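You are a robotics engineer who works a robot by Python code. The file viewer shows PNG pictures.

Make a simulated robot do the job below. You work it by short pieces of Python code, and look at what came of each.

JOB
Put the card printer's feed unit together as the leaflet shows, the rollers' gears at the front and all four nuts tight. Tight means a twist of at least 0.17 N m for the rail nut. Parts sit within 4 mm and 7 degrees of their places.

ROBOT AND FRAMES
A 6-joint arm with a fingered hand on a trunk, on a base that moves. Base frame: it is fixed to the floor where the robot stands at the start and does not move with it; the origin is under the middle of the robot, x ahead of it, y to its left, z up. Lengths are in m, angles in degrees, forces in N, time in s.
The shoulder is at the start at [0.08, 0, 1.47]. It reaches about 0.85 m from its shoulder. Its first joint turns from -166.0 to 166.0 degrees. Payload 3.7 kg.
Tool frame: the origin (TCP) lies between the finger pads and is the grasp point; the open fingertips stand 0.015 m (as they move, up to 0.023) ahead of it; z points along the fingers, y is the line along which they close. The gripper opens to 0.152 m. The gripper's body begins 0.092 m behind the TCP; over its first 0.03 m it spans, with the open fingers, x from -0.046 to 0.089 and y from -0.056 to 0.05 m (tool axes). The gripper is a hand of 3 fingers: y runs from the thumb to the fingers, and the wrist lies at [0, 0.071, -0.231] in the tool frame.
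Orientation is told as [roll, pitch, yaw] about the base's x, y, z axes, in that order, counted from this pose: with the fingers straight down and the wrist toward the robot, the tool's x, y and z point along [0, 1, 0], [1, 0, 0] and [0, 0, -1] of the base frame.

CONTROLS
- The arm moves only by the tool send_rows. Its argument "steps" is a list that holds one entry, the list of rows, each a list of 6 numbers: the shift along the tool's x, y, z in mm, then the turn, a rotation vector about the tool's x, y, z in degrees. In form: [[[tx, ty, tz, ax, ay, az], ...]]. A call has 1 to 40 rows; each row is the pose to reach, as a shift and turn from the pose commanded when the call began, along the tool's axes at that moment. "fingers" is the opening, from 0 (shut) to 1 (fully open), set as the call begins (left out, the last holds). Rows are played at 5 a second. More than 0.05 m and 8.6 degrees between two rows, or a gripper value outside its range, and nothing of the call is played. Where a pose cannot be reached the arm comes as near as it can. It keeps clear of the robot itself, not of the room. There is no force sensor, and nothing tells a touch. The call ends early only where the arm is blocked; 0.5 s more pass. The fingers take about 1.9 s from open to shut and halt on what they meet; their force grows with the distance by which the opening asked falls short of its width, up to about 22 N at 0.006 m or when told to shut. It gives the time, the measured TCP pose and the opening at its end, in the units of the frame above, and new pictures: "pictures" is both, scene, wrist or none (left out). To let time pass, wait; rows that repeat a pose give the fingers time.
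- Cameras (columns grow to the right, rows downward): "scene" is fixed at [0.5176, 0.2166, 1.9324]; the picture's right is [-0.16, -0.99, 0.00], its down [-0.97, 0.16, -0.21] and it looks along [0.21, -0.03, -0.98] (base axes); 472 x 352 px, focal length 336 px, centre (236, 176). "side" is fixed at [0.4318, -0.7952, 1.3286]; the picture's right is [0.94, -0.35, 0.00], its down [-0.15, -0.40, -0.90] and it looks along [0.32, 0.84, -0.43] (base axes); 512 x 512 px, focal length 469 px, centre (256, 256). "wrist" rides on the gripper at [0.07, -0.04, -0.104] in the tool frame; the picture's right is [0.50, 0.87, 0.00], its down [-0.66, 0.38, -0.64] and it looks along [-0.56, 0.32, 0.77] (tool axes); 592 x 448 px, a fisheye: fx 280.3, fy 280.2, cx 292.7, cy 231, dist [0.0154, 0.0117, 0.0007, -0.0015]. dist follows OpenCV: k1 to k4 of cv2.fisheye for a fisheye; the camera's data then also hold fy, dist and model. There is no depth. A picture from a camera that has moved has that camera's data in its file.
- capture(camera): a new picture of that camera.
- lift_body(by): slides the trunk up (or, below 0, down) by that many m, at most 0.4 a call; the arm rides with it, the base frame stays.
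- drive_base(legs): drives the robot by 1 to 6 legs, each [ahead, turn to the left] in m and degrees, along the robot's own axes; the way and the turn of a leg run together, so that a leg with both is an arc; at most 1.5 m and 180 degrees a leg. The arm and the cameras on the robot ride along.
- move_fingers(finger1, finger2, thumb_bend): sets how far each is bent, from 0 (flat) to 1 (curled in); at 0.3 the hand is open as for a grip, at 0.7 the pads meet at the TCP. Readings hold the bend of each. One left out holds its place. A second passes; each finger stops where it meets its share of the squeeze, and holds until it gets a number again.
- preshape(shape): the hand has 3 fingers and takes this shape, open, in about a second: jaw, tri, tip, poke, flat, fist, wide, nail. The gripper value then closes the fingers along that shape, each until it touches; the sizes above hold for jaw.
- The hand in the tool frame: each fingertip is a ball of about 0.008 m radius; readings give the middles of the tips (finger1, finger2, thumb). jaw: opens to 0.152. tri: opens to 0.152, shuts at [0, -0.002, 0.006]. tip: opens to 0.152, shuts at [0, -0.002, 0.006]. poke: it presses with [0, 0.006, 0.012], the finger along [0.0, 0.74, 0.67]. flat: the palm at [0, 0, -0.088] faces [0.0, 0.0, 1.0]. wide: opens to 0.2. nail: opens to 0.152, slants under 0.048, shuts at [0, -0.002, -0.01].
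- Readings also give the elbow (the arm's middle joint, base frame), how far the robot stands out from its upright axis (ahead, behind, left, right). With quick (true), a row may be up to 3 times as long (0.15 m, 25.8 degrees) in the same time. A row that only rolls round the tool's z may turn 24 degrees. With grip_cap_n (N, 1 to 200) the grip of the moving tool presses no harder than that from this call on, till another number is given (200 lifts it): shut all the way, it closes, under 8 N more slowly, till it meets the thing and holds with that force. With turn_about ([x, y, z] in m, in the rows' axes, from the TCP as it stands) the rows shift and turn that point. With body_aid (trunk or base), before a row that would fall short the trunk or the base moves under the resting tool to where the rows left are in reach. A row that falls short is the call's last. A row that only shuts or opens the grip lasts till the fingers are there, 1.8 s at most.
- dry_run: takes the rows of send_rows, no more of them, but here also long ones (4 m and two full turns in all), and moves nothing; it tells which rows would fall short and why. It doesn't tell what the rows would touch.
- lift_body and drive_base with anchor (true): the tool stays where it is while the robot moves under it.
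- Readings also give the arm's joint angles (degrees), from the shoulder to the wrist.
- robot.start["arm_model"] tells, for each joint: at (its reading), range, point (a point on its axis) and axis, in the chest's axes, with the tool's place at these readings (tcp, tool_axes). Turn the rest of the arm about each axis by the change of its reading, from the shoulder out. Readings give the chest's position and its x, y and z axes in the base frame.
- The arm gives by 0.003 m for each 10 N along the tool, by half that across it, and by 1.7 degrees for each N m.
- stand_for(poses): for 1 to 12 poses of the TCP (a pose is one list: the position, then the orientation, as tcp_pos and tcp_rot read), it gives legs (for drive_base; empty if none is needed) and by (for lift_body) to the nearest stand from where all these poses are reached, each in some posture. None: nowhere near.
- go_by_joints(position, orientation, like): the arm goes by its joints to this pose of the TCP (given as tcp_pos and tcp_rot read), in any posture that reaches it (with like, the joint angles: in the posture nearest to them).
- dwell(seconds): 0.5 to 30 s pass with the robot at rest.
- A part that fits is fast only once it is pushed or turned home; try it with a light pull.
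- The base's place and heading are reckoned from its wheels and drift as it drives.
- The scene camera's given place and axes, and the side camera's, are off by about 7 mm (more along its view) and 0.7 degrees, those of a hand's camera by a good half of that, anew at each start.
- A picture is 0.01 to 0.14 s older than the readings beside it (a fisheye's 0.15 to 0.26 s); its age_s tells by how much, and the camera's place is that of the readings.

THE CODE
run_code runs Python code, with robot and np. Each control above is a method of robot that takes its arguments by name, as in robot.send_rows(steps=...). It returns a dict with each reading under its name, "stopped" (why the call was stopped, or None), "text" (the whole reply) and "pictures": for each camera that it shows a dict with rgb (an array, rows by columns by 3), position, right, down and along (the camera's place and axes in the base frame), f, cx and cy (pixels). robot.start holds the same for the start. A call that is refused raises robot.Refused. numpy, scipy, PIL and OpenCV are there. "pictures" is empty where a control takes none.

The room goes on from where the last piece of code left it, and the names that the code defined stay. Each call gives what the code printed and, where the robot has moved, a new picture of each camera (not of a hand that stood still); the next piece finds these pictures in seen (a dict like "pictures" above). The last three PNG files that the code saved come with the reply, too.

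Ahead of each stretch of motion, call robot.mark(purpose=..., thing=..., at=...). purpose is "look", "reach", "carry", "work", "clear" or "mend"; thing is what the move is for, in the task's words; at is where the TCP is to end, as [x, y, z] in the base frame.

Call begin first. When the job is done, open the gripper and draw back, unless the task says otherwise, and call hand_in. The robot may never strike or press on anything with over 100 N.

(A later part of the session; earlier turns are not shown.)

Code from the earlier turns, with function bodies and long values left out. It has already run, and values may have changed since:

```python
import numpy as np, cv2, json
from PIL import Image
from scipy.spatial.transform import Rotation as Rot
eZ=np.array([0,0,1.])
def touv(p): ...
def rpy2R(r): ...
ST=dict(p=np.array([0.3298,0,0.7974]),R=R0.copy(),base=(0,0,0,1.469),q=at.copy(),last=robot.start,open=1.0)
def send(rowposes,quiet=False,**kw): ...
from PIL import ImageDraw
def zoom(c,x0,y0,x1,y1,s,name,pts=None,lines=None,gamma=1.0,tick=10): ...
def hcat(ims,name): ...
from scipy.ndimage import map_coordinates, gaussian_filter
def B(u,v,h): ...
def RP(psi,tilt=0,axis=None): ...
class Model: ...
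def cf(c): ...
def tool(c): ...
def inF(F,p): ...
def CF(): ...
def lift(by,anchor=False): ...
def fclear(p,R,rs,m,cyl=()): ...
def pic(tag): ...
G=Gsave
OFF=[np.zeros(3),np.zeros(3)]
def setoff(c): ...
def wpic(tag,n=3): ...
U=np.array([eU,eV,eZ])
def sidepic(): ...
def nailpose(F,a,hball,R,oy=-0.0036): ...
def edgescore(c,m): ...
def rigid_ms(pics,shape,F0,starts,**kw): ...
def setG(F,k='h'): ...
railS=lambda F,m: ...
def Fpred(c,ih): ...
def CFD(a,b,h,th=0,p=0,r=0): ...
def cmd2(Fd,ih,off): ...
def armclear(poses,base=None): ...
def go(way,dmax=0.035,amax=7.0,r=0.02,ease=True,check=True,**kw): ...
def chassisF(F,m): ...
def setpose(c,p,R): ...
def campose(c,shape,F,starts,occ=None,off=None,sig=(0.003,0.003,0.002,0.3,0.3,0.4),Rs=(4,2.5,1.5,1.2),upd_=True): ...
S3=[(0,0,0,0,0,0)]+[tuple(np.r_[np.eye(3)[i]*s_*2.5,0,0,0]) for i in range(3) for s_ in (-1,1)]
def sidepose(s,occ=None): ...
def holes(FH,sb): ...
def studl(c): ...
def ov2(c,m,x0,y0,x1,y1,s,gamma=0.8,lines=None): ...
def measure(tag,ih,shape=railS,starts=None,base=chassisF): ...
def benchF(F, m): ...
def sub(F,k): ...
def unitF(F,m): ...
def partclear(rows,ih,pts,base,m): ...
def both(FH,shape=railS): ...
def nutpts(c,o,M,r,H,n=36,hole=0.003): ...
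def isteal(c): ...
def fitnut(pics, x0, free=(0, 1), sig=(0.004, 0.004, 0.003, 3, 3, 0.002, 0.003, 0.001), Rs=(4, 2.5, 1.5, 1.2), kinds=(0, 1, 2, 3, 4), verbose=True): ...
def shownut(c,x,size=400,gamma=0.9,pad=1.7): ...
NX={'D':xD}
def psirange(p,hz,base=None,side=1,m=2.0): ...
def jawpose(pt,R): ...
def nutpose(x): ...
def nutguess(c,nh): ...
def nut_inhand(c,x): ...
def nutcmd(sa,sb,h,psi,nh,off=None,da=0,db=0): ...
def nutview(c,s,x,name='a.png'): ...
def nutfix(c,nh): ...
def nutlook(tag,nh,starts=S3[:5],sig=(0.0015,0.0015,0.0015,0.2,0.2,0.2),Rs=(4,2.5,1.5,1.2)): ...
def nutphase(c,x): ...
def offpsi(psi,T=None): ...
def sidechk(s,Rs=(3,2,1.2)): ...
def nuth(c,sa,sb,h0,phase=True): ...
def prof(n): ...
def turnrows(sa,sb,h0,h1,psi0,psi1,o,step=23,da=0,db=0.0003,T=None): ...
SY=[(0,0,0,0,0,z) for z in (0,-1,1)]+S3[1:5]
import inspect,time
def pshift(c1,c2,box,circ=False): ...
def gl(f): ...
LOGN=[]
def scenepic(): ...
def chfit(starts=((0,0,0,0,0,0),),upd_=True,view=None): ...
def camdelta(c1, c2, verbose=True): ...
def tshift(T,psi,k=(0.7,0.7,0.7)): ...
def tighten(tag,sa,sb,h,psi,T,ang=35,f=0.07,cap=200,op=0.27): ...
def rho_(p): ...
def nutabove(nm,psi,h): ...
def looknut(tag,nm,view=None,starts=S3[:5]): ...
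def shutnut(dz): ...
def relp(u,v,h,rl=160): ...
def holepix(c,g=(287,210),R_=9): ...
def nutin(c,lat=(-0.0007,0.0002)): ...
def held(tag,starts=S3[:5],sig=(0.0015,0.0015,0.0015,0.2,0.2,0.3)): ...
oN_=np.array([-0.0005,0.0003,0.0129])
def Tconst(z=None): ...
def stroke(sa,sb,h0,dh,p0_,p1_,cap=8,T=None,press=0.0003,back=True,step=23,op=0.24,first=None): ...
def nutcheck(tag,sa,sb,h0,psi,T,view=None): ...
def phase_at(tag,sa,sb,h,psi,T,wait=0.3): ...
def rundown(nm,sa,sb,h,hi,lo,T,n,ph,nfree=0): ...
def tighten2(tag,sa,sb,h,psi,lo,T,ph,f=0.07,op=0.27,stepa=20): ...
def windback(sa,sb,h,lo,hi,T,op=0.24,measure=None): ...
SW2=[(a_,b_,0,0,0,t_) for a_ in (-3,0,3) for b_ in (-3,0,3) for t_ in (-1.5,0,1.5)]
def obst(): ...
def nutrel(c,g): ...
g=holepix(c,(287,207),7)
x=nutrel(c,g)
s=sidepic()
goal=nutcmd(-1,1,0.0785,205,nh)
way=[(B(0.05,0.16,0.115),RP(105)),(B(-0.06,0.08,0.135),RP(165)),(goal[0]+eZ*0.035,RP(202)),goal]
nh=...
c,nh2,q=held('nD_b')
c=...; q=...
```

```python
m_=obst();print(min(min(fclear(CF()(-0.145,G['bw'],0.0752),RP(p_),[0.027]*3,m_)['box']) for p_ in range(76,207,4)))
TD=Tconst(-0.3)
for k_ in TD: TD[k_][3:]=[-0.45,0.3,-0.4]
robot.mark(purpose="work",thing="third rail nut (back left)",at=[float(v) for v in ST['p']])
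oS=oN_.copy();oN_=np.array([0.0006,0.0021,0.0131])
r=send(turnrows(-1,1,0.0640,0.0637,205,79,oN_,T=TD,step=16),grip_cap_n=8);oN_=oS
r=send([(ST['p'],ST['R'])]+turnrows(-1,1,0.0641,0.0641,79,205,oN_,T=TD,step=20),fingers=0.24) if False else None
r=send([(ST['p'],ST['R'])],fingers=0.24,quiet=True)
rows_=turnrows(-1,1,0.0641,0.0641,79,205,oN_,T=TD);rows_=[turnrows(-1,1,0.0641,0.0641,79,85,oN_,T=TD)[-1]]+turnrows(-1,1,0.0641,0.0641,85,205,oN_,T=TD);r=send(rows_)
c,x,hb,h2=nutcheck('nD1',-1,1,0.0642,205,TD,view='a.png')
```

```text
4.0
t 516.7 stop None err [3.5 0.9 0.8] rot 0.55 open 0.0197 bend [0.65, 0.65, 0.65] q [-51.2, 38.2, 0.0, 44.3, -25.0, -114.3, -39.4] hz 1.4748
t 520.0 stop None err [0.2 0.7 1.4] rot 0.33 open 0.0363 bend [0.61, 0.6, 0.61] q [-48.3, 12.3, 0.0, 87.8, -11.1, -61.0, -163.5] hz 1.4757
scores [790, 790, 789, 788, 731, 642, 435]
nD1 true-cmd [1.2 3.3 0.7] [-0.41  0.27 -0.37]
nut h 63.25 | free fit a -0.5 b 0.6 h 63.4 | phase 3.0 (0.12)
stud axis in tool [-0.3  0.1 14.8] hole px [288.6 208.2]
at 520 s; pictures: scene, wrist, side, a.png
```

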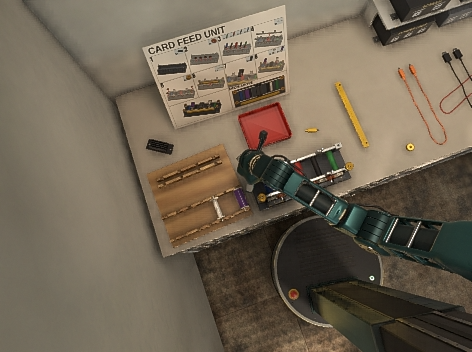

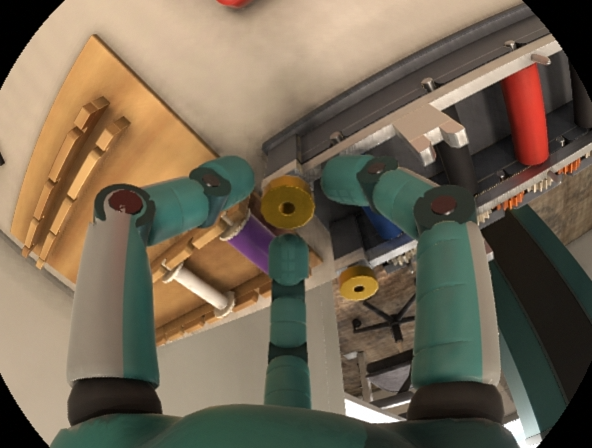

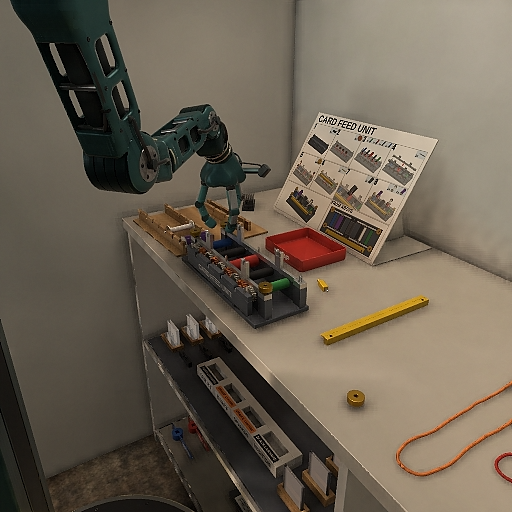

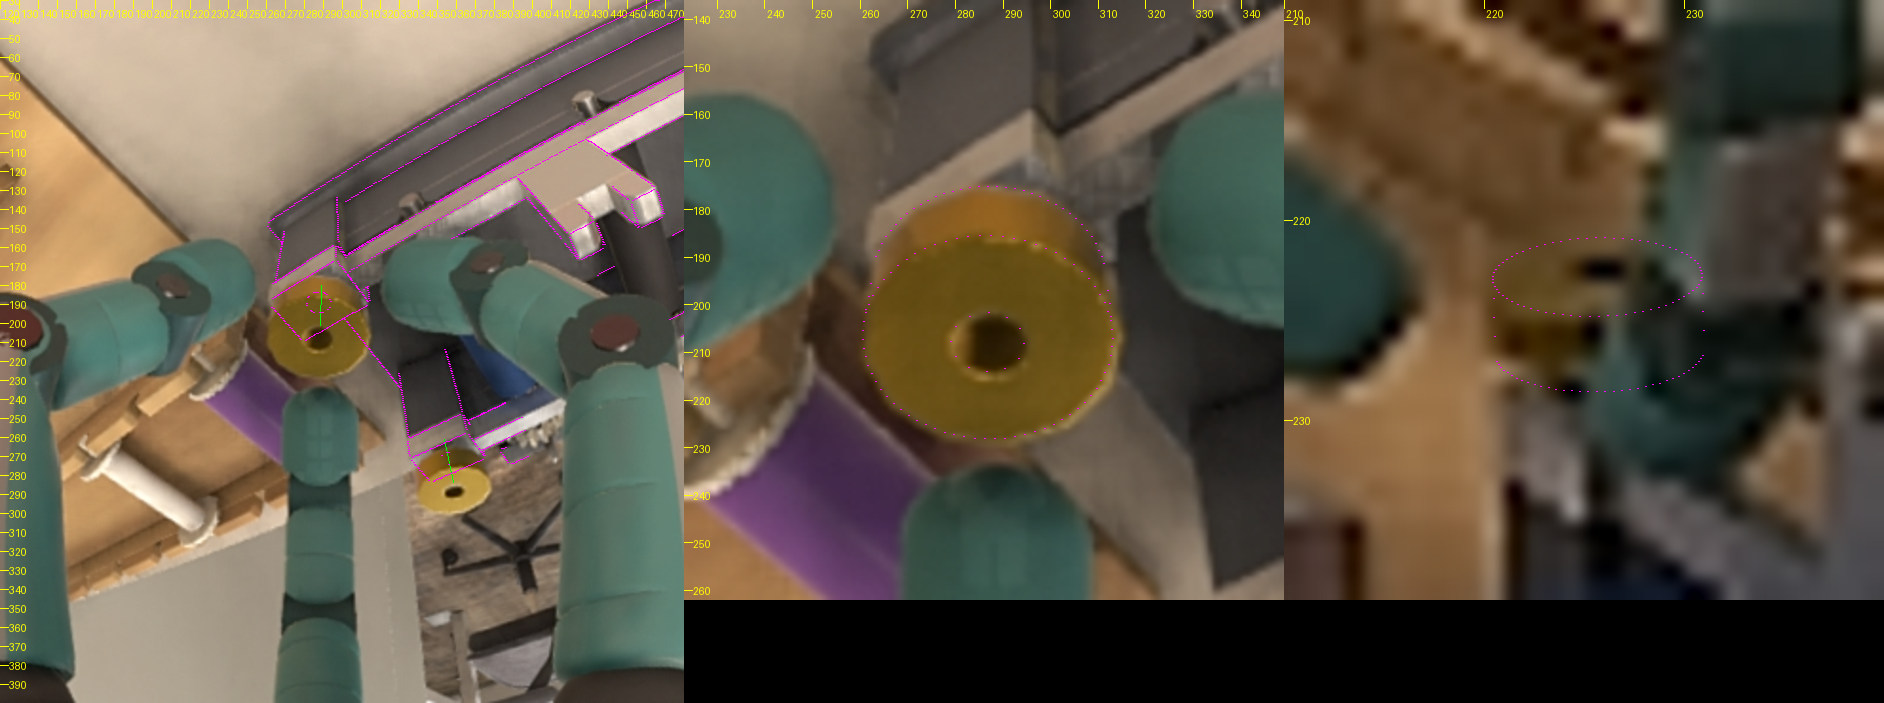

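```python
for k_ in TD: TD[k_][:3]=[1.3,3.4,0.6]
h_=0.0636
for k in range(4):
    first=turnrows(-1,1,h_,h_,205,205.01,oN_,T=TD)[-1] if k==0 else None
    stroke(-1,1,h_,0.00027,205,79,T=TD,first=first);h_-=0.00027
c,x,hb,h2=nutcheck('nD5',-1,1,h_,205,TD,view='a.png')
```

```text
19 t 525.0 held 0.0216 tips r [15.8 18.2 18.4] z [0.0049, 0.0058, 0.0062] yaw err -0.21 err [-3.4  3.2  0.9] back err [-1.1  1.9  1.2]
20 t 530.5 held 0.0219 tips r [17.5 17.8 16.9] z [0.0052, 0.0062, 0.0066] yaw err -0.21 err [-1.2  5.3  0.2] back err [-0.4  0.7  0.3]
21 t 536.0 held 0.0214 tips r [16.  17.2 19.2] z [0.0063, 0.0068, 0.0057] yaw err -0.31 err [-1.8  3.5  1. ] back err [-0.7  3.2  0.8]
22 t 541.7 held 0.0226 tips r [17.1 18.7 18.4] z [0.0068, 0.0047, 0.0048] yaw err -0.11 err [-1.7  2.4  1. ] back err [-2.1  2.4  1.1]
scores [775, 753, 740, 739, 560, 382, 380]
nD5 true-cmd [2.4 6.2 0.1] [-0.95  0.48 -1.01]
nut h 61.86 | free fit a -0.6 b 0.8 h 62.1 | phase 2.5 (0.11)
stud axis in tool [-2.6  2.3 13.1] hole px [289.4 214.9]
at 542 s; pictures: scene, wrist, side, a.png
```

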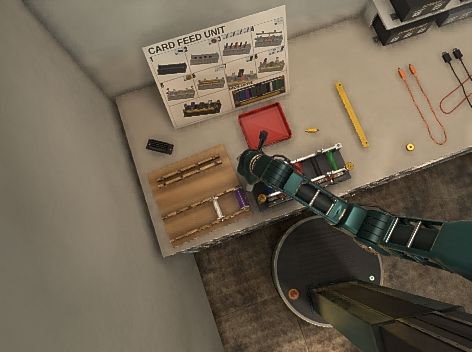

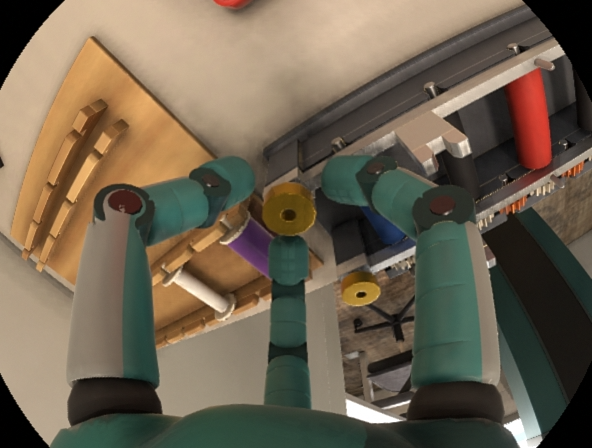

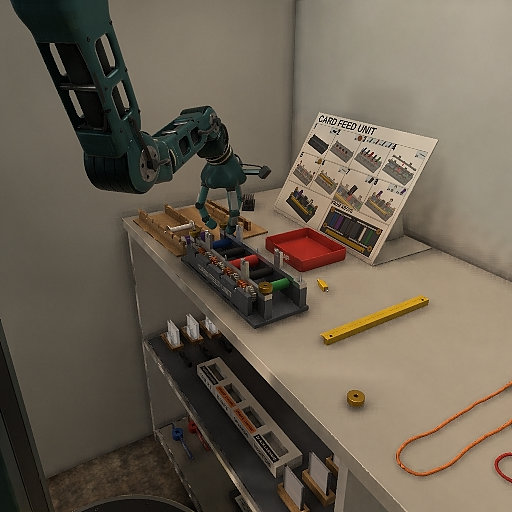

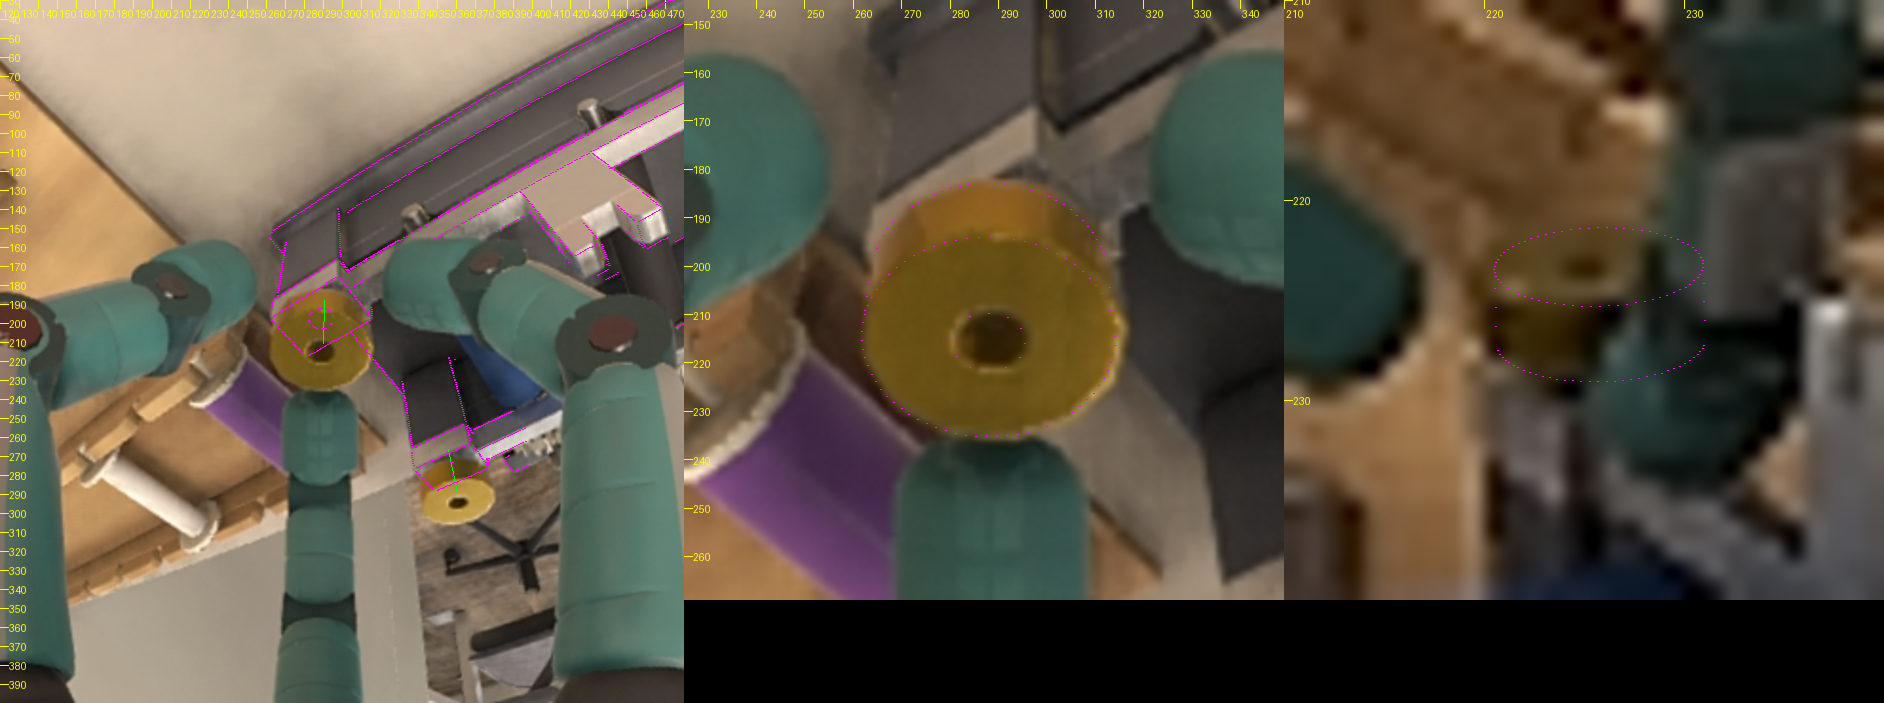

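```python
Fb=chfit([(0,0,0,0,0,0),(0,2,0,0,0,-1),(0,-2,0,0,0,1)])
c,x,hb,h2=nutcheck('nD5b',-1,1,0.0625,205,TD);camdelta(pic('nD5'),c);camdelta(pic('nD1'),c);ph=nutphase(c,x)[0]
xb=fitnut([c],touv(CF()(-0.145,-G['bw'],0.0618)),free=(0,1,2),Rs=(3,2,1.2),sig=(0.0004,0.0004,0.003,2,2,0,0,0));print('nut B',(inF(CF(),B(*xb[:3]))*1000).round(1))
hcat([zoom(pic(t),265,190,315,235,9,None,gamma=0.5) for t in ['nD1','nD5b','nB6','nB_18']],'a.png')
```

```text
scores [827, 826, 795]
chassis u 0.16 v 1.27 th 0.47
scores [775, 771, 770, 769, 740, 709, 677]
nD5b true-cmd [1.8 4.3 0. ] [-0.98  0.49 -0.68]
nut h 61.40 | free fit a -0.6 b 0.8 h 61.6 | phase 4.0 (0.10)
stud axis in tool [-2.6  2.3 13.5] hole px [289.5 214.9]
hand moved [-0.    0.01  0.04] turn [ 0.004 -0.004 -0.003] 212 res 0.04
hand moved [ 0.41  0.85 -3.48] turn [-0.091  0.162 -0.22 ] 157 res 0.12
nut [-144.42  -37.63   61.69    0.      0.     12.      9.3     3.5 ] [71]
nut B [-144.9  -37.7   62.6]
at 542 s; pictures: a.png
```

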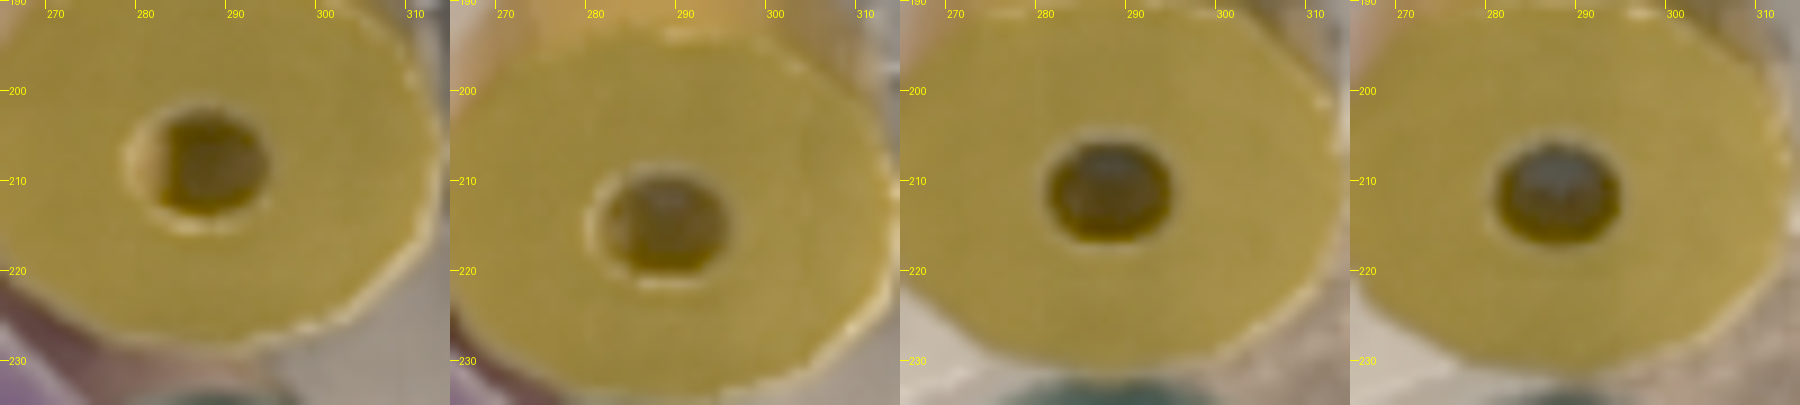

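```python
for k_ in TD: TD[k_][:3]=[1.6,4.0,0.1]
def rundown(nm,sa,sb,h,hi,lo,T,n,ph,nfree=0,recentre=True):
    for k in range(n):
        hc_=max(h,0.0626);first=turnrows(sa,sb,hc_,hc_,hi,hi+.01,oN_,T=T)[-1]
        stroke(sa,sb,hc_,0.0002 if h>0.0626 else 0,hi,lo,T=T,first=first if np.linalg.norm(first[0]-ST['p'])>0.0005 else None);h-=(hi-lo)/360*0.0008
        p2,h1,c=phase_at('%s_%d'%(nm,len(LOGN)),sa,sb,h,hi,T,wait=0.5);p_,R_=tool(c);o=U@(p_-c['cp'])*1000
        if recentre:
            for k_ in T: T[k_][:3]+=0.4*(o-T[k_][:3])
        d=(ph-p2-(hi-lo-2)+15)%30-15;print('   shortfall mod 30: %.1f'%d);ph=p2
        if k>=nfree and abs(d)>7: break
    return h,ph
h_,ph=rundown('nD',-1,1,0.0628,205,98,TD,5,ph)
```

```text
23 t 546.3 held 0.0215 tips r [17.7 13.7 21.3] z [0.0061, 0.0039, 0.0057] yaw err 0.29 err [-5.5  8.  -0.9] back err [-1.5  3.1  0.7]
scores [784, 775, 755]
nD_23 true-cmd [1.1 5.2 0.6] [-0.31  0.02 -1.04]
nut h 63.31 | free fit a 0.4 b 1.7 h 64.9 | phase 26.1 (0.17)
   shortfall mod 30: -7.1
at 546 s; pictures: scene, wrist, side
```

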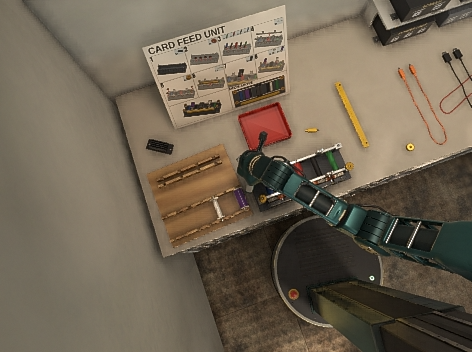

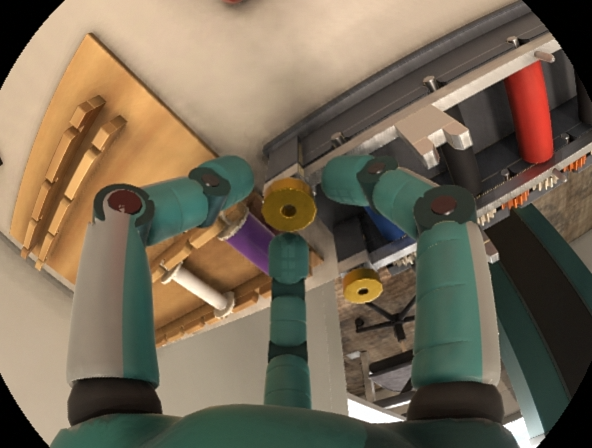

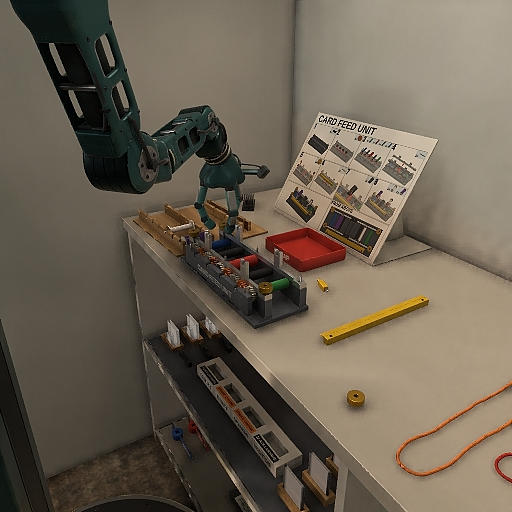

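```python
Fb=chfit([(0,0,0,0,0,0),(0,2,0,0,0,-1),(0,-2,0,0,0,1)])
for k in (19,20,21,22,23):
    c_=pic('sk%d'%k);campose(c_,benchF,CF(),SW2[::2],off=offpsi(98,TD),sig=(0.003,0.003,0.0015,0.3,0.3,1.5),upd_=False);p_,R_=tool(c_);nuth(c_,-1,1,0.0625)
    print([((inF(CF(),p_+R_@np.array(t))-[-0.145,G['bw'],0])*1000).round(1).tolist() for t in c_['last']['fingertips']])
hcat([zoom(pic('sk%d'%k),215,140,365,280,3,None,gamma=0.6) for k in (20,22,23)]+[zoom(pic(t),265,190,315,235,8,None,gamma=0.5) for t in ['nD_23']],'a.png')
```

```text
scores [826, 823, 812]
chassis u 0.48 v 0.25 th 0.79
scores [298, 297, 284, 279, 278, 275, 265, 252, 251, 235, 234, 213, 211, 210]
sk19 true-cmd [-1.8  1.9  1.1] [-0.51  0.17  0.98]
nut h 64.00 | free fit a 0.2 b 0.1 h 64.4 | phase 9.9 (0.20)
[[-12.7, -9.9, 71.5], [-8.0, 19.3, 70.6], [15.6, -2.0, 70.2]]
scores [464, 422, 365, 310, 293, 285, 276, 260, 257, 256, 254, 253, 218, 218]
sk20 true-cmd [ 3.6 -0.8  0.7] [-0.22  0.43  1.84]
nut h 63.54 | free fit a 0.0 b 1.0 h 62.6 | phase 28.3 (0.20)
[[-8.7, -13.7, 70.6], [-3.3, 16.0, 69.7], [19.6, -4.1, 69.1]]
scores [324, 309, 300, 298, 291, 289, 274, 267, 239, 239, 234, 227, 213, 210]
sk21 true-cmd [ 0.7  1.9 -2.7] [-0.66 -0.3  -0.64]
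nut h 64.47 | free fit a -0.0 b 1.6 h 62.9 | phase 27.6 (0.16)
[[-10.1, -10.2, 65.8], [-5.3, 18.3, 65.2], [19.0, -2.1, 66.6]]
scores [398, 317, 311, 310, 285, 274, 266, 264, 264, 256, 253, 211, 208, 204]
sk22 true-cmd [ 1.5  0.9 -0.2] [-1.08 -0.4  -0.49]
nut h 64.73 | free fit a 0.9 b 1.4 h 63.4 | phase 1.6 (0.06)
[[-11.1, -11.1, 67.5], [-3.7, 19.1, 69.4], [19.0, -3.0, 69.8]]
scores [562, 456, 450, 396, 366, 338, 328, 314, 302, 275, 254, 239, 237, 232]
sk23 true-cmd [-1.2  5.7  1. ] [-0.49  0.41  0.18]
nut h 65.29 | free fit a 0.3 b 0.3 h 65.5 | phase 26.5 (0.14)
[[-8.8, -13.1, 70.0], [-11.3, 14.0, 72.2], [18.7, 5.9, 70.3]]
at 546 s; pictures: a.png
```

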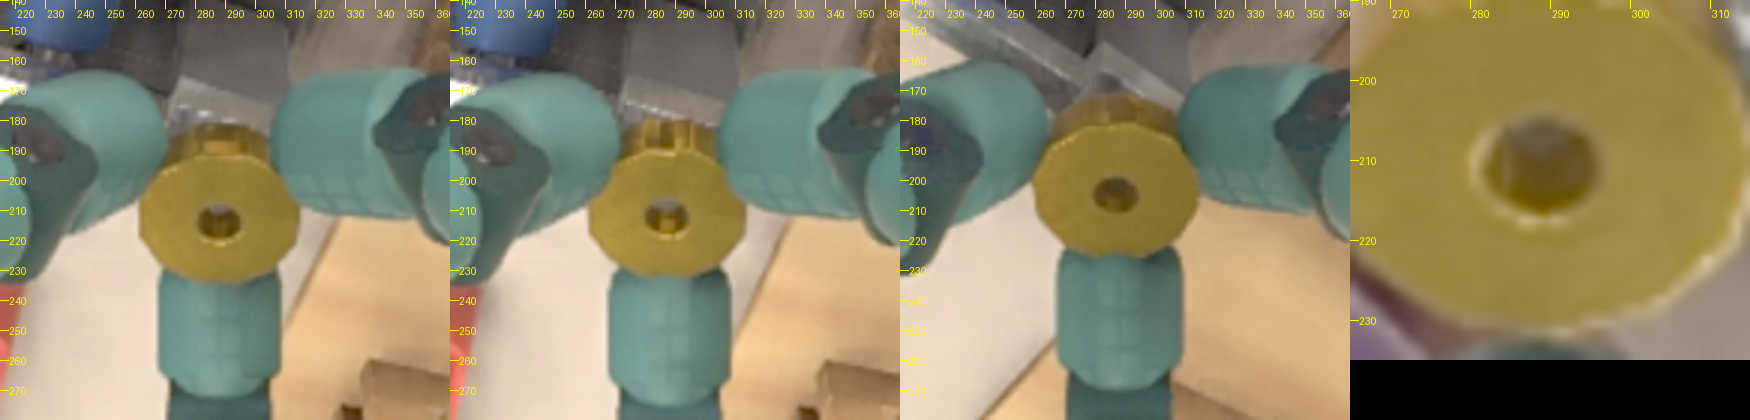

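```python
c,x,hb,h2=nutcheck('nD6',-1,1,0.0620,205,TD);ph=nutphase(c,x)[0];TD=tshift(TD,205,(0.9,0.9,0.6))
first=turnrows(-1,1,0.0622,0.0622,205,205.01,oN_,T=TD)[-1];print((ST['R'].T@(first[0]-ST['p'])*1000).round(1))
def phase_at(tag,sa,sb,h,psi,T,wait=0.3):
    time.sleep(wait);c=wpic(tag);off=offpsi(psi,T);e=np.array(ST['last']['tcp_pos'])-ST['p']
    campose(c,benchF,CF(),SY+[(0,0,0,0,0,2),(4,4,0,0,0,1),(-4,4,0,0,0,1),(4,-4,0,0,0,1),(-4,-4,0,0,0,1)],off=off,sig=(0.003,0.003,0.0015,0.2,0.2,1.0),upd_=False)
    x,h1,h2=nuth(c,sa,sb,h);return nutphase(c,x)[0],h1,c
def tighten2(tag,sa,sb,h,psi,lo,T,ph,f=0.07,op=0.27,stepa=20,first=None):
    slip=0;k=0;rows=[first or (ST['p'],ST['R'])]*3;kw=dict(fingers=f,grip_cap_n=200);ph=ph-2
    while psi-stepa>=lo-0.1 and slip<12:
        r=send(rows+turnrows(sa,sb,h,h,psi,psi-stepa,oN_,T=T,step=8),quiet=True,**kw);assert not r['stopped'];rows=[];kw={};psi-=stepa;k+=1
        p2,h1,c1=phase_at('%s_%d'%(tag,k),sa,sb,0.0619,psi,T,wait=0.5);t=(ph-p2+5)%30-5;slip+=max(0,stepa-t) if stepa-t>4 else 0;ph=p2
        print('  psi',psi,'nut turned %.1f'%t,'slip %.1f'%slip,'tips r',(np.hypot(*np.array(r['fingertips'])[:,:2].T)*1000).round(1),[t_[2] for t_ in r['fingertips']],'err',(U@(np.array(r['tcp_pos'])-ST['p'])*1000).round(1),'yaw err %.2f'%np.degrees(Rot.from_matrix(rpy2R(r['tcp_rot'])@ST['R'].T).as_rotvec())[2])
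    if slip<12: return psi,False
    r=send([(ST['p'],ST['R'])],fingers=op,quiet=True);p2,h1,c2=phase_at(tag+'_un',sa,sb,0.0619,psi,T,wait=0.8);setoff(c2)
    y=camdelta(c1,c2);p_,R_=tool(c1);rr=U@(CF()(sa*0.145,sb*G['bw'],h)-p_)
    Fh=-(U@y[:3])*3.3;M=-y[5]/1.7;print('moment at TCP %.2f, about the nut %.2f N m'%(M,M-(rr[0]*Fh[1]-rr[1]*Fh[0])),'yaw err %.2f'%np.degrees(Rot.from_matrix(rpy2R(r['tcp_rot'])@ST['R'].T).as_rotvec())[2])
    hcat([zoom(k_,215,140,365,280,5,None,gamma=0.7) for k_ in (c1,c2)],'a.png');return psi,True
robot.mark(purpose="work",thing="third rail nut (back left), tighten",at=[float(v) for v in first[0]])
psi,ok=tighten2('nD_t',-1,1,0.0622,205,100,TD,ph,first=first);print(psi,ok)
```

```text
scores [782, 763, 754, 730, 663, 498, 359]
nD6 true-cmd [1.2 3.4 0.7] [-0.31  0.02 -0.73]
nut h 61.97 | free fit a -0.5 b 0.8 h 61.9 | phase 27.4 (0.14)
stud axis in tool [-0.6  1.7 14.1] hole px [289.3 210.6]
[-0.1  1.5  0.8]
scores [664, 649, 500, 367, 356, 355, 339, 309, 300, 299, 269, 228]
nD_t_1 true-cmd [ 1.2  3.1 -2. ] [-0.22  0.12  1.08]
nut h 62.54 | free fit a -0.6 b -0.2 h 61.7 | phase 9.3 (0.10)
  psi 185 nut turned 16.1 slip 0.0 tips r [17.7 16.5 18.5] [0.0047, 0.0058, 0.0044] err [-2.8  3.2 -1.9] yaw err 0.08
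scores [639, 543, 425, 411, 369, 354, 342, 332, 301, 269, 268, 254]
nD_t_2 true-cmd [ 1.3  4.8 -0.9] [-0.61  0.37  0.77]
nut h 63.13 | free fit a 0.4 b 1.5 h 64.2 | phase 21.1 (0.14)
  psi 165 nut turned 18.2 slip 0.0 tips r [17.7 16.5 18.5] [0.0047, 0.0058, 0.0044] err [-2.6  3.4 -2. ] yaw err 0.09
scores [582, 577, 572, 507, 471, 458, 315, 304, 291, 286, 280, 268]
nD_t_3 true-cmd [ 2.6  3.2 -1. ] [-0.44 -0.15  0.07]
nut h 63.13 | free fit a 0.6 b 0.8 h 63.7 | phase 0.6 (0.09)
  psi 145 nut turned 20.5 slip 0.0 tips r [16.1 17.6 18.5] [0.0045, 0.0048, 0.0044] err [-0.1  4.  -1.6] yaw err -0.01
scores [605, 595, 592, 584, 570, 512, 383, 375, 267, 267, 237, 217]
nD_t_4 true-cmd [ 2.3  2.5 -0.2] [-0.56  0.47 -0.03]
nut h 64.35 | free fit a 0.7 b 0.3 h 65.1 | phase 10.5 (0.11)
  psi 125 nut turned 20.0 slip 0.0 tips r [16.1 17.4 17.1] [0.0045, 0.0055, 0.005] err [-0.   3.7 -1.5] yaw err -0.11
scores [565, 565, 564, 533, 497, 353, 339, 299, 274, 253, 248, 233]
nD_t_5 true-cmd [ 1.3  4.8 -0.3] [-0.66  0.21  0.1 ]
nut h 64.11 | free fit a 0.3 b 0.5 h 64.3 | phase 13.9 (0.18)
  psi 105 nut turned -3.4 slip 23.4 tips r [17.6 15.4 18.4] [0.0041, 0.0043, 0.0054] err [-2.1  5.6 -1.8] yaw err -0.01
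scores [660, 596, 413, 386, 362, 306, 293, 290, 278, 276, 272, 212]
nD_t_un true-cmd [1.2 0.4 1.3] [-0.9   0.42 -0.29]
nut h 64.36 | free fit a 0.5 b 0.3 h 64.7 | phase 13.9 (0.12)
hand moved [-0.21 -4.91  1.68] turn [-0.48   0.144 -0.328] 80 res 0.15
moment at TCP 0.19, about the nut 0.20 N m yaw err -0.01
105 True
at 554 s; pictures: scene, wrist, side, a.png
```

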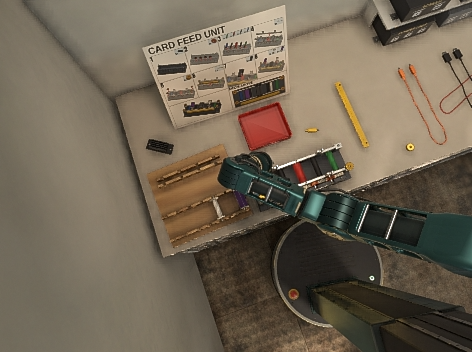

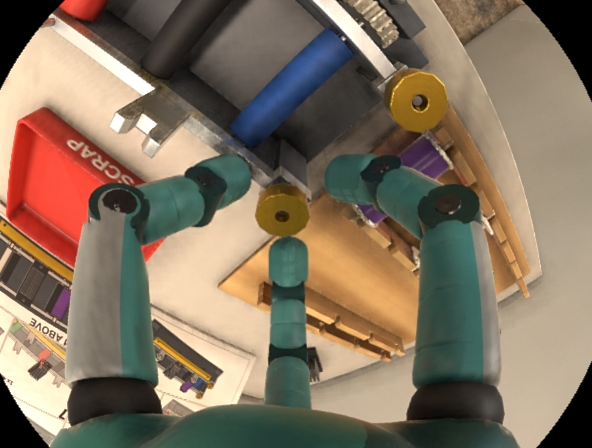

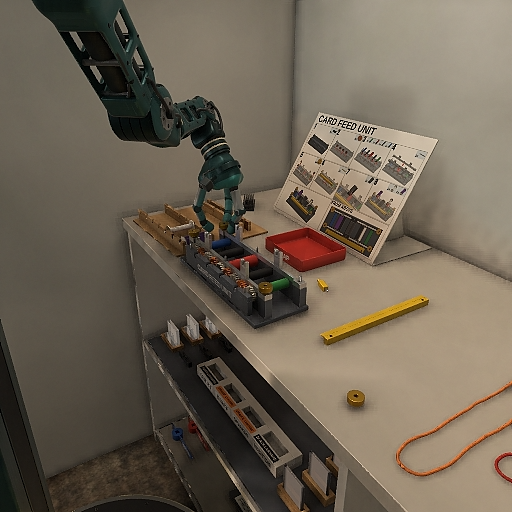

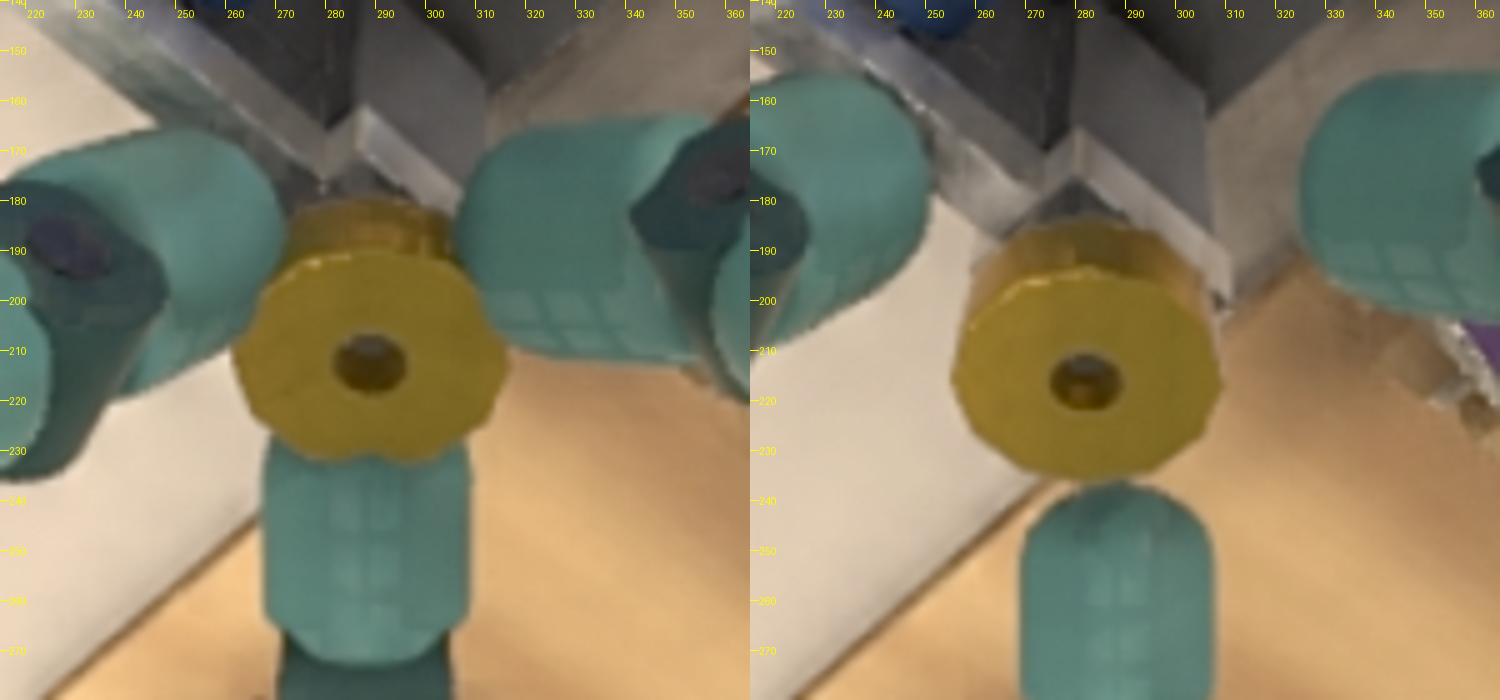

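```python
def studtip(c,g=(287,210)):
    a=c['rgb'].astype(float);cc_=cf(c) if 'd' in c else None;g=holepix(c,holepix(c,g,12))
    ys=np.arange(-9,9.01,0.25);P_=np.stack([np.mean([map_coordinates(a[...,k],[g[1]+ys-.5,0*ys+g[0]+dx-.5],order=1) for dx in (-1.5,0,1.5)],0) for k in range(3)],1)
    lum=P_[:,0];top=np.median(lum[:6]);chrom=P_[:,2]/np.maximum(P_[:,0],1)
    i0=np.argmax(np.where((ys>-6)&(ys<2),chrom,0));lo=np.min(chrom[(ys>ys[i0])&(ys<6)]);th=(chrom[i0]+lo)/2;j=i0
    while chrom[j]>th: j+=1
    k=i0
    while chrom[k]>(chrom[i0]+chrom[2])/2 and k>0: k-=1
    return g,ys[j]-ys[k],ys[j],chrom[i0]
L_=['nA11','sk1','sk3','sk5','nA18b','nA_t2_un','nA_t3_un','nB6','nB_16','nB_18','wb','nB_u_un','nD5b','nD6','nD_t_un']
ims=[]
for t in L_:
    c_=pic(t);g0={'sk3':(293,207),'sk5':(297,198),'nA18b':(307,213),'nB_u_un':(282,208),'nD_t_un':(282,216),'nD5b':(289,215)}.get(t,(287,210));g,w_2,yb,ch=studtip(c_,g0);print(t,g.round(1),'cap height %.2f lower edge %.2f chroma %.2f'%(w_2,yb,ch))
    ims.append(zoom(c_,int(g[0])-12,int(g[1])-12,int(g[0])+12,int(g[1])+12,10,None,gamma=0.55,tick=0))
o=Image.new('RGB',(240*8,480))
for k,im in enumerate(ims): ImageDraw.Draw(im).text((4,4),L_[k],fill=(0,0,255));o.paste(im,(240*(k%8),240*(k//8)))
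o.save('a.png')
```

```text
nA11 [288.9 211.2] cap height 4.75 lower edge -0.25 chroma 0.68
sk1 [288.6 209. ] cap height 3.75 lower edge -0.75 chroma 0.44
sk3 [294.8 206.9] cap height 5.25 lower edge 0.00 chroma 0.71
sk5 [297.5 198.2] cap height 6.00 lower edge 0.75 chroma 0.80
nA18b [307.9 213.5] cap height 6.00 lower edge 0.75 chroma 0.77
nA_t2_un [287.5 213.4] cap height 7.00 lower edge 0.25 chroma 0.81
nA_t3_un [288.4 209.4] cap height 5.25 lower edge 0.00 chroma 0.72
nB6 [288.4 211.4] cap height 2.75 lower edge -1.50 chroma 0.43
nB_16 [288.1 212. ] cap height 3.75 lower edge -1.00 chroma 0.63
nB_18 [288.1 211.8] cap height 4.50 lower edge -0.25 chroma 0.70
wb [286.9 212.4] cap height 5.50 lower edge 0.50 chroma 0.80
nB_u_un [282.5 208.7] cap height 4.50 lower edge -0.25 chroma 0.73
nD5b [289.5 214.9] cap height 6.00 lower edge -1.25 chroma 0.32
nD6 [289.3 210.6] cap height 6.25 lower edge -1.00 chroma 0.38
nD_t_un [282.3 216.5] cap height 5.00 lower edge -1.50 chroma 0.53
at 554 s; pictures: a.png
```

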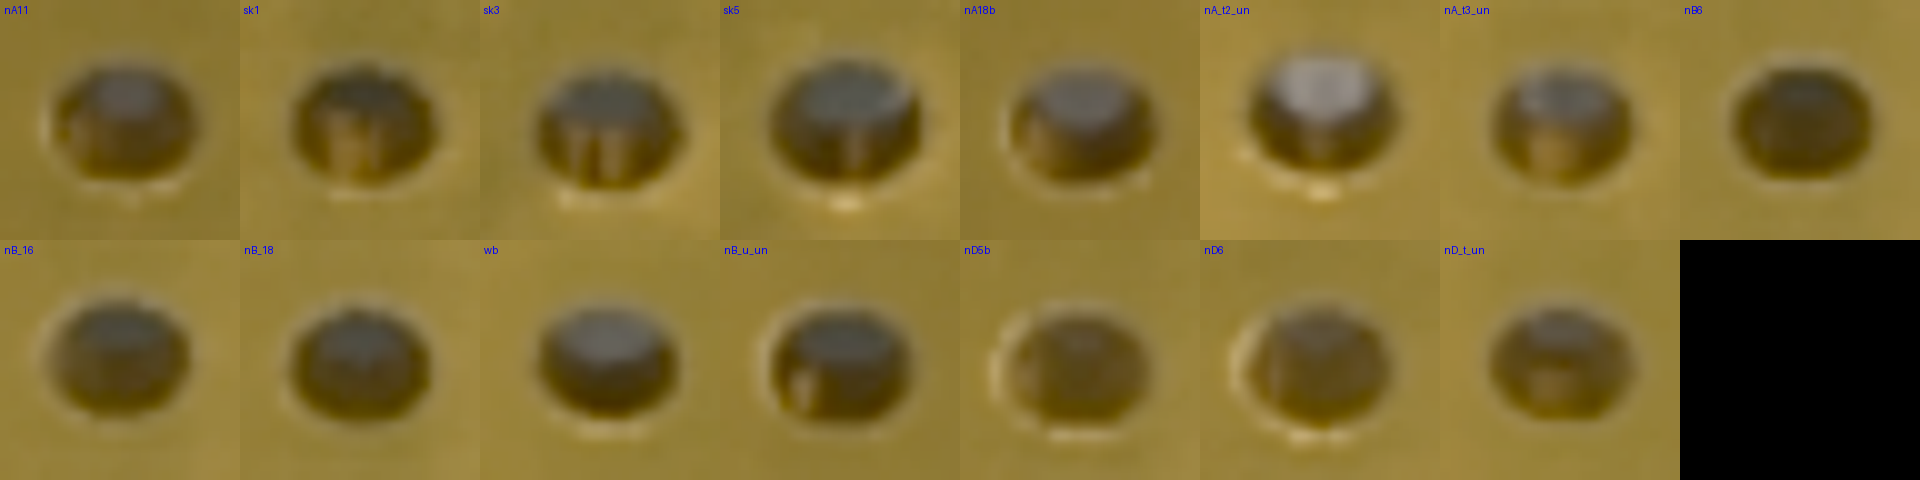

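```python
TD={205:np.array([1.2,3.4,0.3,-0.4,0.2,-0.5]),150:np.array([1.8,2.2,0.6,-0.6,0.3,-0.3]),100:np.array([1.2,0.2,0.8,-0.8,0.4,-0.3])}
robot.mark(purpose="work",thing="third rail nut (back left)",at=[float(v) for v in ST['p']])
rows_=[turnrows(-1,1,0.0626,0.0626,105,111,oN_,T=TD)[-1]]+turnrows(-1,1,0.0626,0.0626,111,205,oN_,T=TD);r=send(rows_,fingers=0.24)
def rundown(nm,sa,sb,h,hi,lo,T,n,ph):
    for k in range(n):
        hc_=max(h,0.0626);first=turnrows(sa,sb,hc_,hc_,hi,hi+.01,oN_,T=T)[-1]
        stroke(sa,sb,hc_,0.0002 if h>0.0626 else 0,hi,lo,T=T,first=first if np.linalg.norm(first[0]-ST['p'])>0.0005 else None);h-=(hi-lo)/360*0.0008
    p2,h1,c=phase_at('%s_%d'%(nm,len(LOGN)),sa,sb,h,hi,T,wait=0.6);print(studtip(c))
    return h,p2,c
h_,ph,c=rundown('nD',-1,1,0.0625,205,98,TD,3,ph);zoom(c,265,190,315,235,9,'a.png',gamma=0.5)
```

```text
t 556.4 stop None err [1.3 1.7 1.1] rot 0.41 open 0.0366 bend [0.61, 0.61, 0.6] q [-48.6, 11.6, 0.0, 88.2, -11.2, -60.7, -163.0] hz 1.4751
24 t 561.8 held 0.0209 tips r [17.7 17.9 17.6] z [0.0062, 0.0064, 0.0056] yaw err -0.21 err [-2.2  1.3  0.3] back err [-1.6  2.5 -0.7]
25 t 567.5 held 0.0203 tips r [18.6 16.3 18. ] z [0.0062, 0.0057, 0.0059] yaw err -0.41 err [-2.8  2.1  0.9] back err [-0.5  2.4 -1.2]
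26 t 572.4 held 0.0188 tips r [19.3 13.4 18.9] z [0.0065, 0.0053, 0.0074] yaw err -0.11 err [-1.6  5.7 -0.5] back err [-1.4  0.9  0.3]
scores [767, 766, 764, 560, 523, 491, 468, 353, 344, 341, 296, 276]
nD_26 true-cmd [ 1.1  2.  -0.7] [-0.46  0.17 -2.25]
nut h 62.31 | free fit a 0.2 b 0.9 h 63.0 | phase 16.2 (0.14)
(array([286.019 , 207.8868]), np.float64(5.5), np.float64(0.25), np.float64(0.6832661749346114))
at 572 s; pictures: scene, wrist, side, a.png
```

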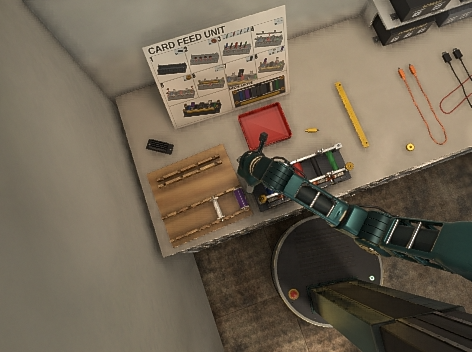

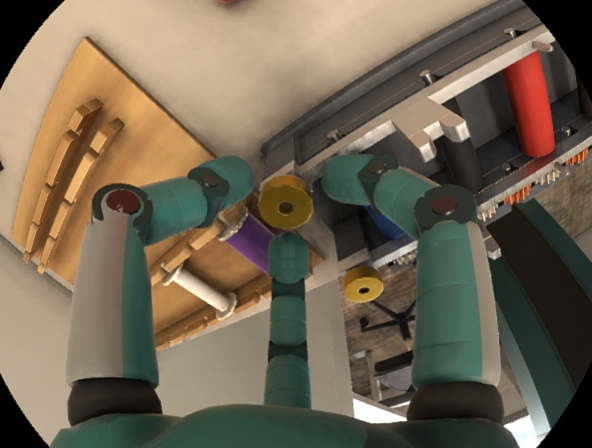

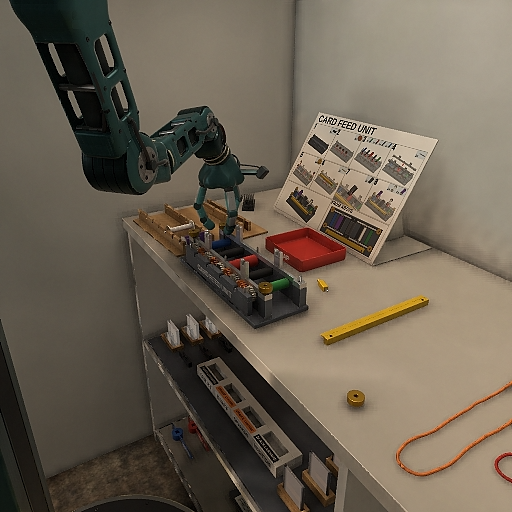

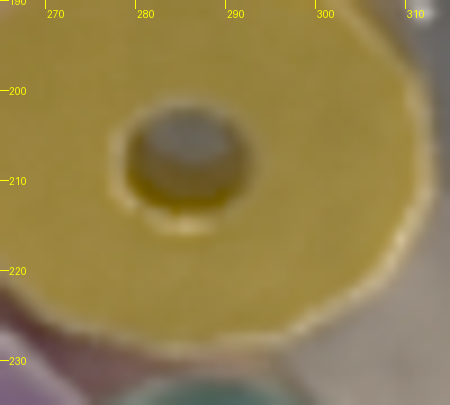

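```python
Fb=chfit([(0,0,0,0,0,0),(0,2,0,0,0,-1),(0,-2,0,0,0,1)])
ph,h1,c=phase_at('nD9',-1,1,0.0620,205,TD);setoff(c);TD=tshift(TD,205,(0.8,0.8,0.5))
first=turnrows(-1,1,0.0622,0.0622,205,205.01,oN_,T=TD)[-1];print((ST['R'].T@(first[0]-ST['p'])*1000).round(1))
robot.mark(purpose="work",thing="third rail nut (back left), tighten",at=[float(v) for v in first[0]])
psi,ok=tighten2('nD_u',-1,1,0.0622,205,120,TD,ph,first=first);print(psi,ok)
```

```text
scores [837, 835, 834]
chassis u 0.53 v 0.34 th 0.76
scores [772, 772, 768, 570, 563, 521, 491, 371, 341, 335, 306, 270]
nD9 true-cmd [ 1.2  2.2 -0.8] [-0.48  0.17 -2.28]
nut h 62.25 | free fit a 0.3 b 0.8 h 62.8 | phase 16.1 (0.14)
[ 0.6 -1.  -0.1]
scores [668, 664, 495, 398, 329, 312, 300, 288, 278, 265, 244, 231]
nD_u_1 true-cmd [ 2.1  2.5 -1.5] [-0.62  0.37  1.  ]
nut h 61.90 | free fit a -0.1 b 0.2 h 61.8 | phase 2.4 (0.13)
  psi 185 nut turned 11.7 slip 8.3 tips r [16.3 15.7 17.6] [0.0043, 0.0059, 0.0052] err [ 0.4  0.5 -0.6] yaw err -0.04
scores [655, 641, 443, 441, 350, 321, 311, 297, 297, 294, 272, 255]
nD_u_2 true-cmd [ 2.4  2.1 -0.5] [-0.26  0.23  1.2 ]
nut h 62.62 | free fit a 0.5 b 1.0 h 63.5 | phase 11.5 (0.05)
  psi 165 nut turned 20.9 slip 8.3 tips r [16.3 15.7 17.6] [0.0043, 0.0059, 0.0052] err [ 0.4  0.2 -0.4] yaw err 0.03
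scores [651, 603, 494, 379, 369, 364, 329, 298, 293, 289, 272, 270]
nD_u_3 true-cmd [ 2.6  1.3 -0.9] [-0.97  0.26  1.23]
nut h 61.86 | free fit a 0.1 b 1.0 h 61.8 | phase 23.5 (0.06)
  psi 145 nut turned 18.0 slip 8.3 tips r [16.3 17.8 17.6] [0.0043, 0.0056, 0.0052] err [ 0.4 -0.2 -0.3] yaw err 0.09
scores [651, 649, 625, 620, 513, 465, 403, 385, 264, 242, 225, 210]
nD_u_4 true-cmd [ 2.2 -0.2 -0.7] [-1.02 -0.   -0.15]
nut h 62.10 | free fit a 0.2 b 0.4 h 62.3 | phase 27.3 (0.13)
  psi 125 nut turned -3.8 slip 32.2 tips r [16.3 17.8 17.6] [0.0043, 0.0056, 0.0052] err [ 0.3 -0.7 -0.3] yaw err 0.19
scores [728, 728, 710, 686, 496, 442, 384, 380, 358, 281, 241, 209]
nD_u_un true-cmd [2.4 1.2 0.6] [-0.91  0.11 -0.1 ]
nut h 62.43 | free fit a -0.3 b 0.4 h 62.2 | phase 26.2 (0.12)
hand moved [0.26 1.45 1.32] turn [ 0.063  0.019 -0.004] 176 res 0.06
moment at TCP 0.00, about the nut -0.00 N m yaw err 0.19
125 True
at 579 s; pictures: scene, wrist, side, a.png
```

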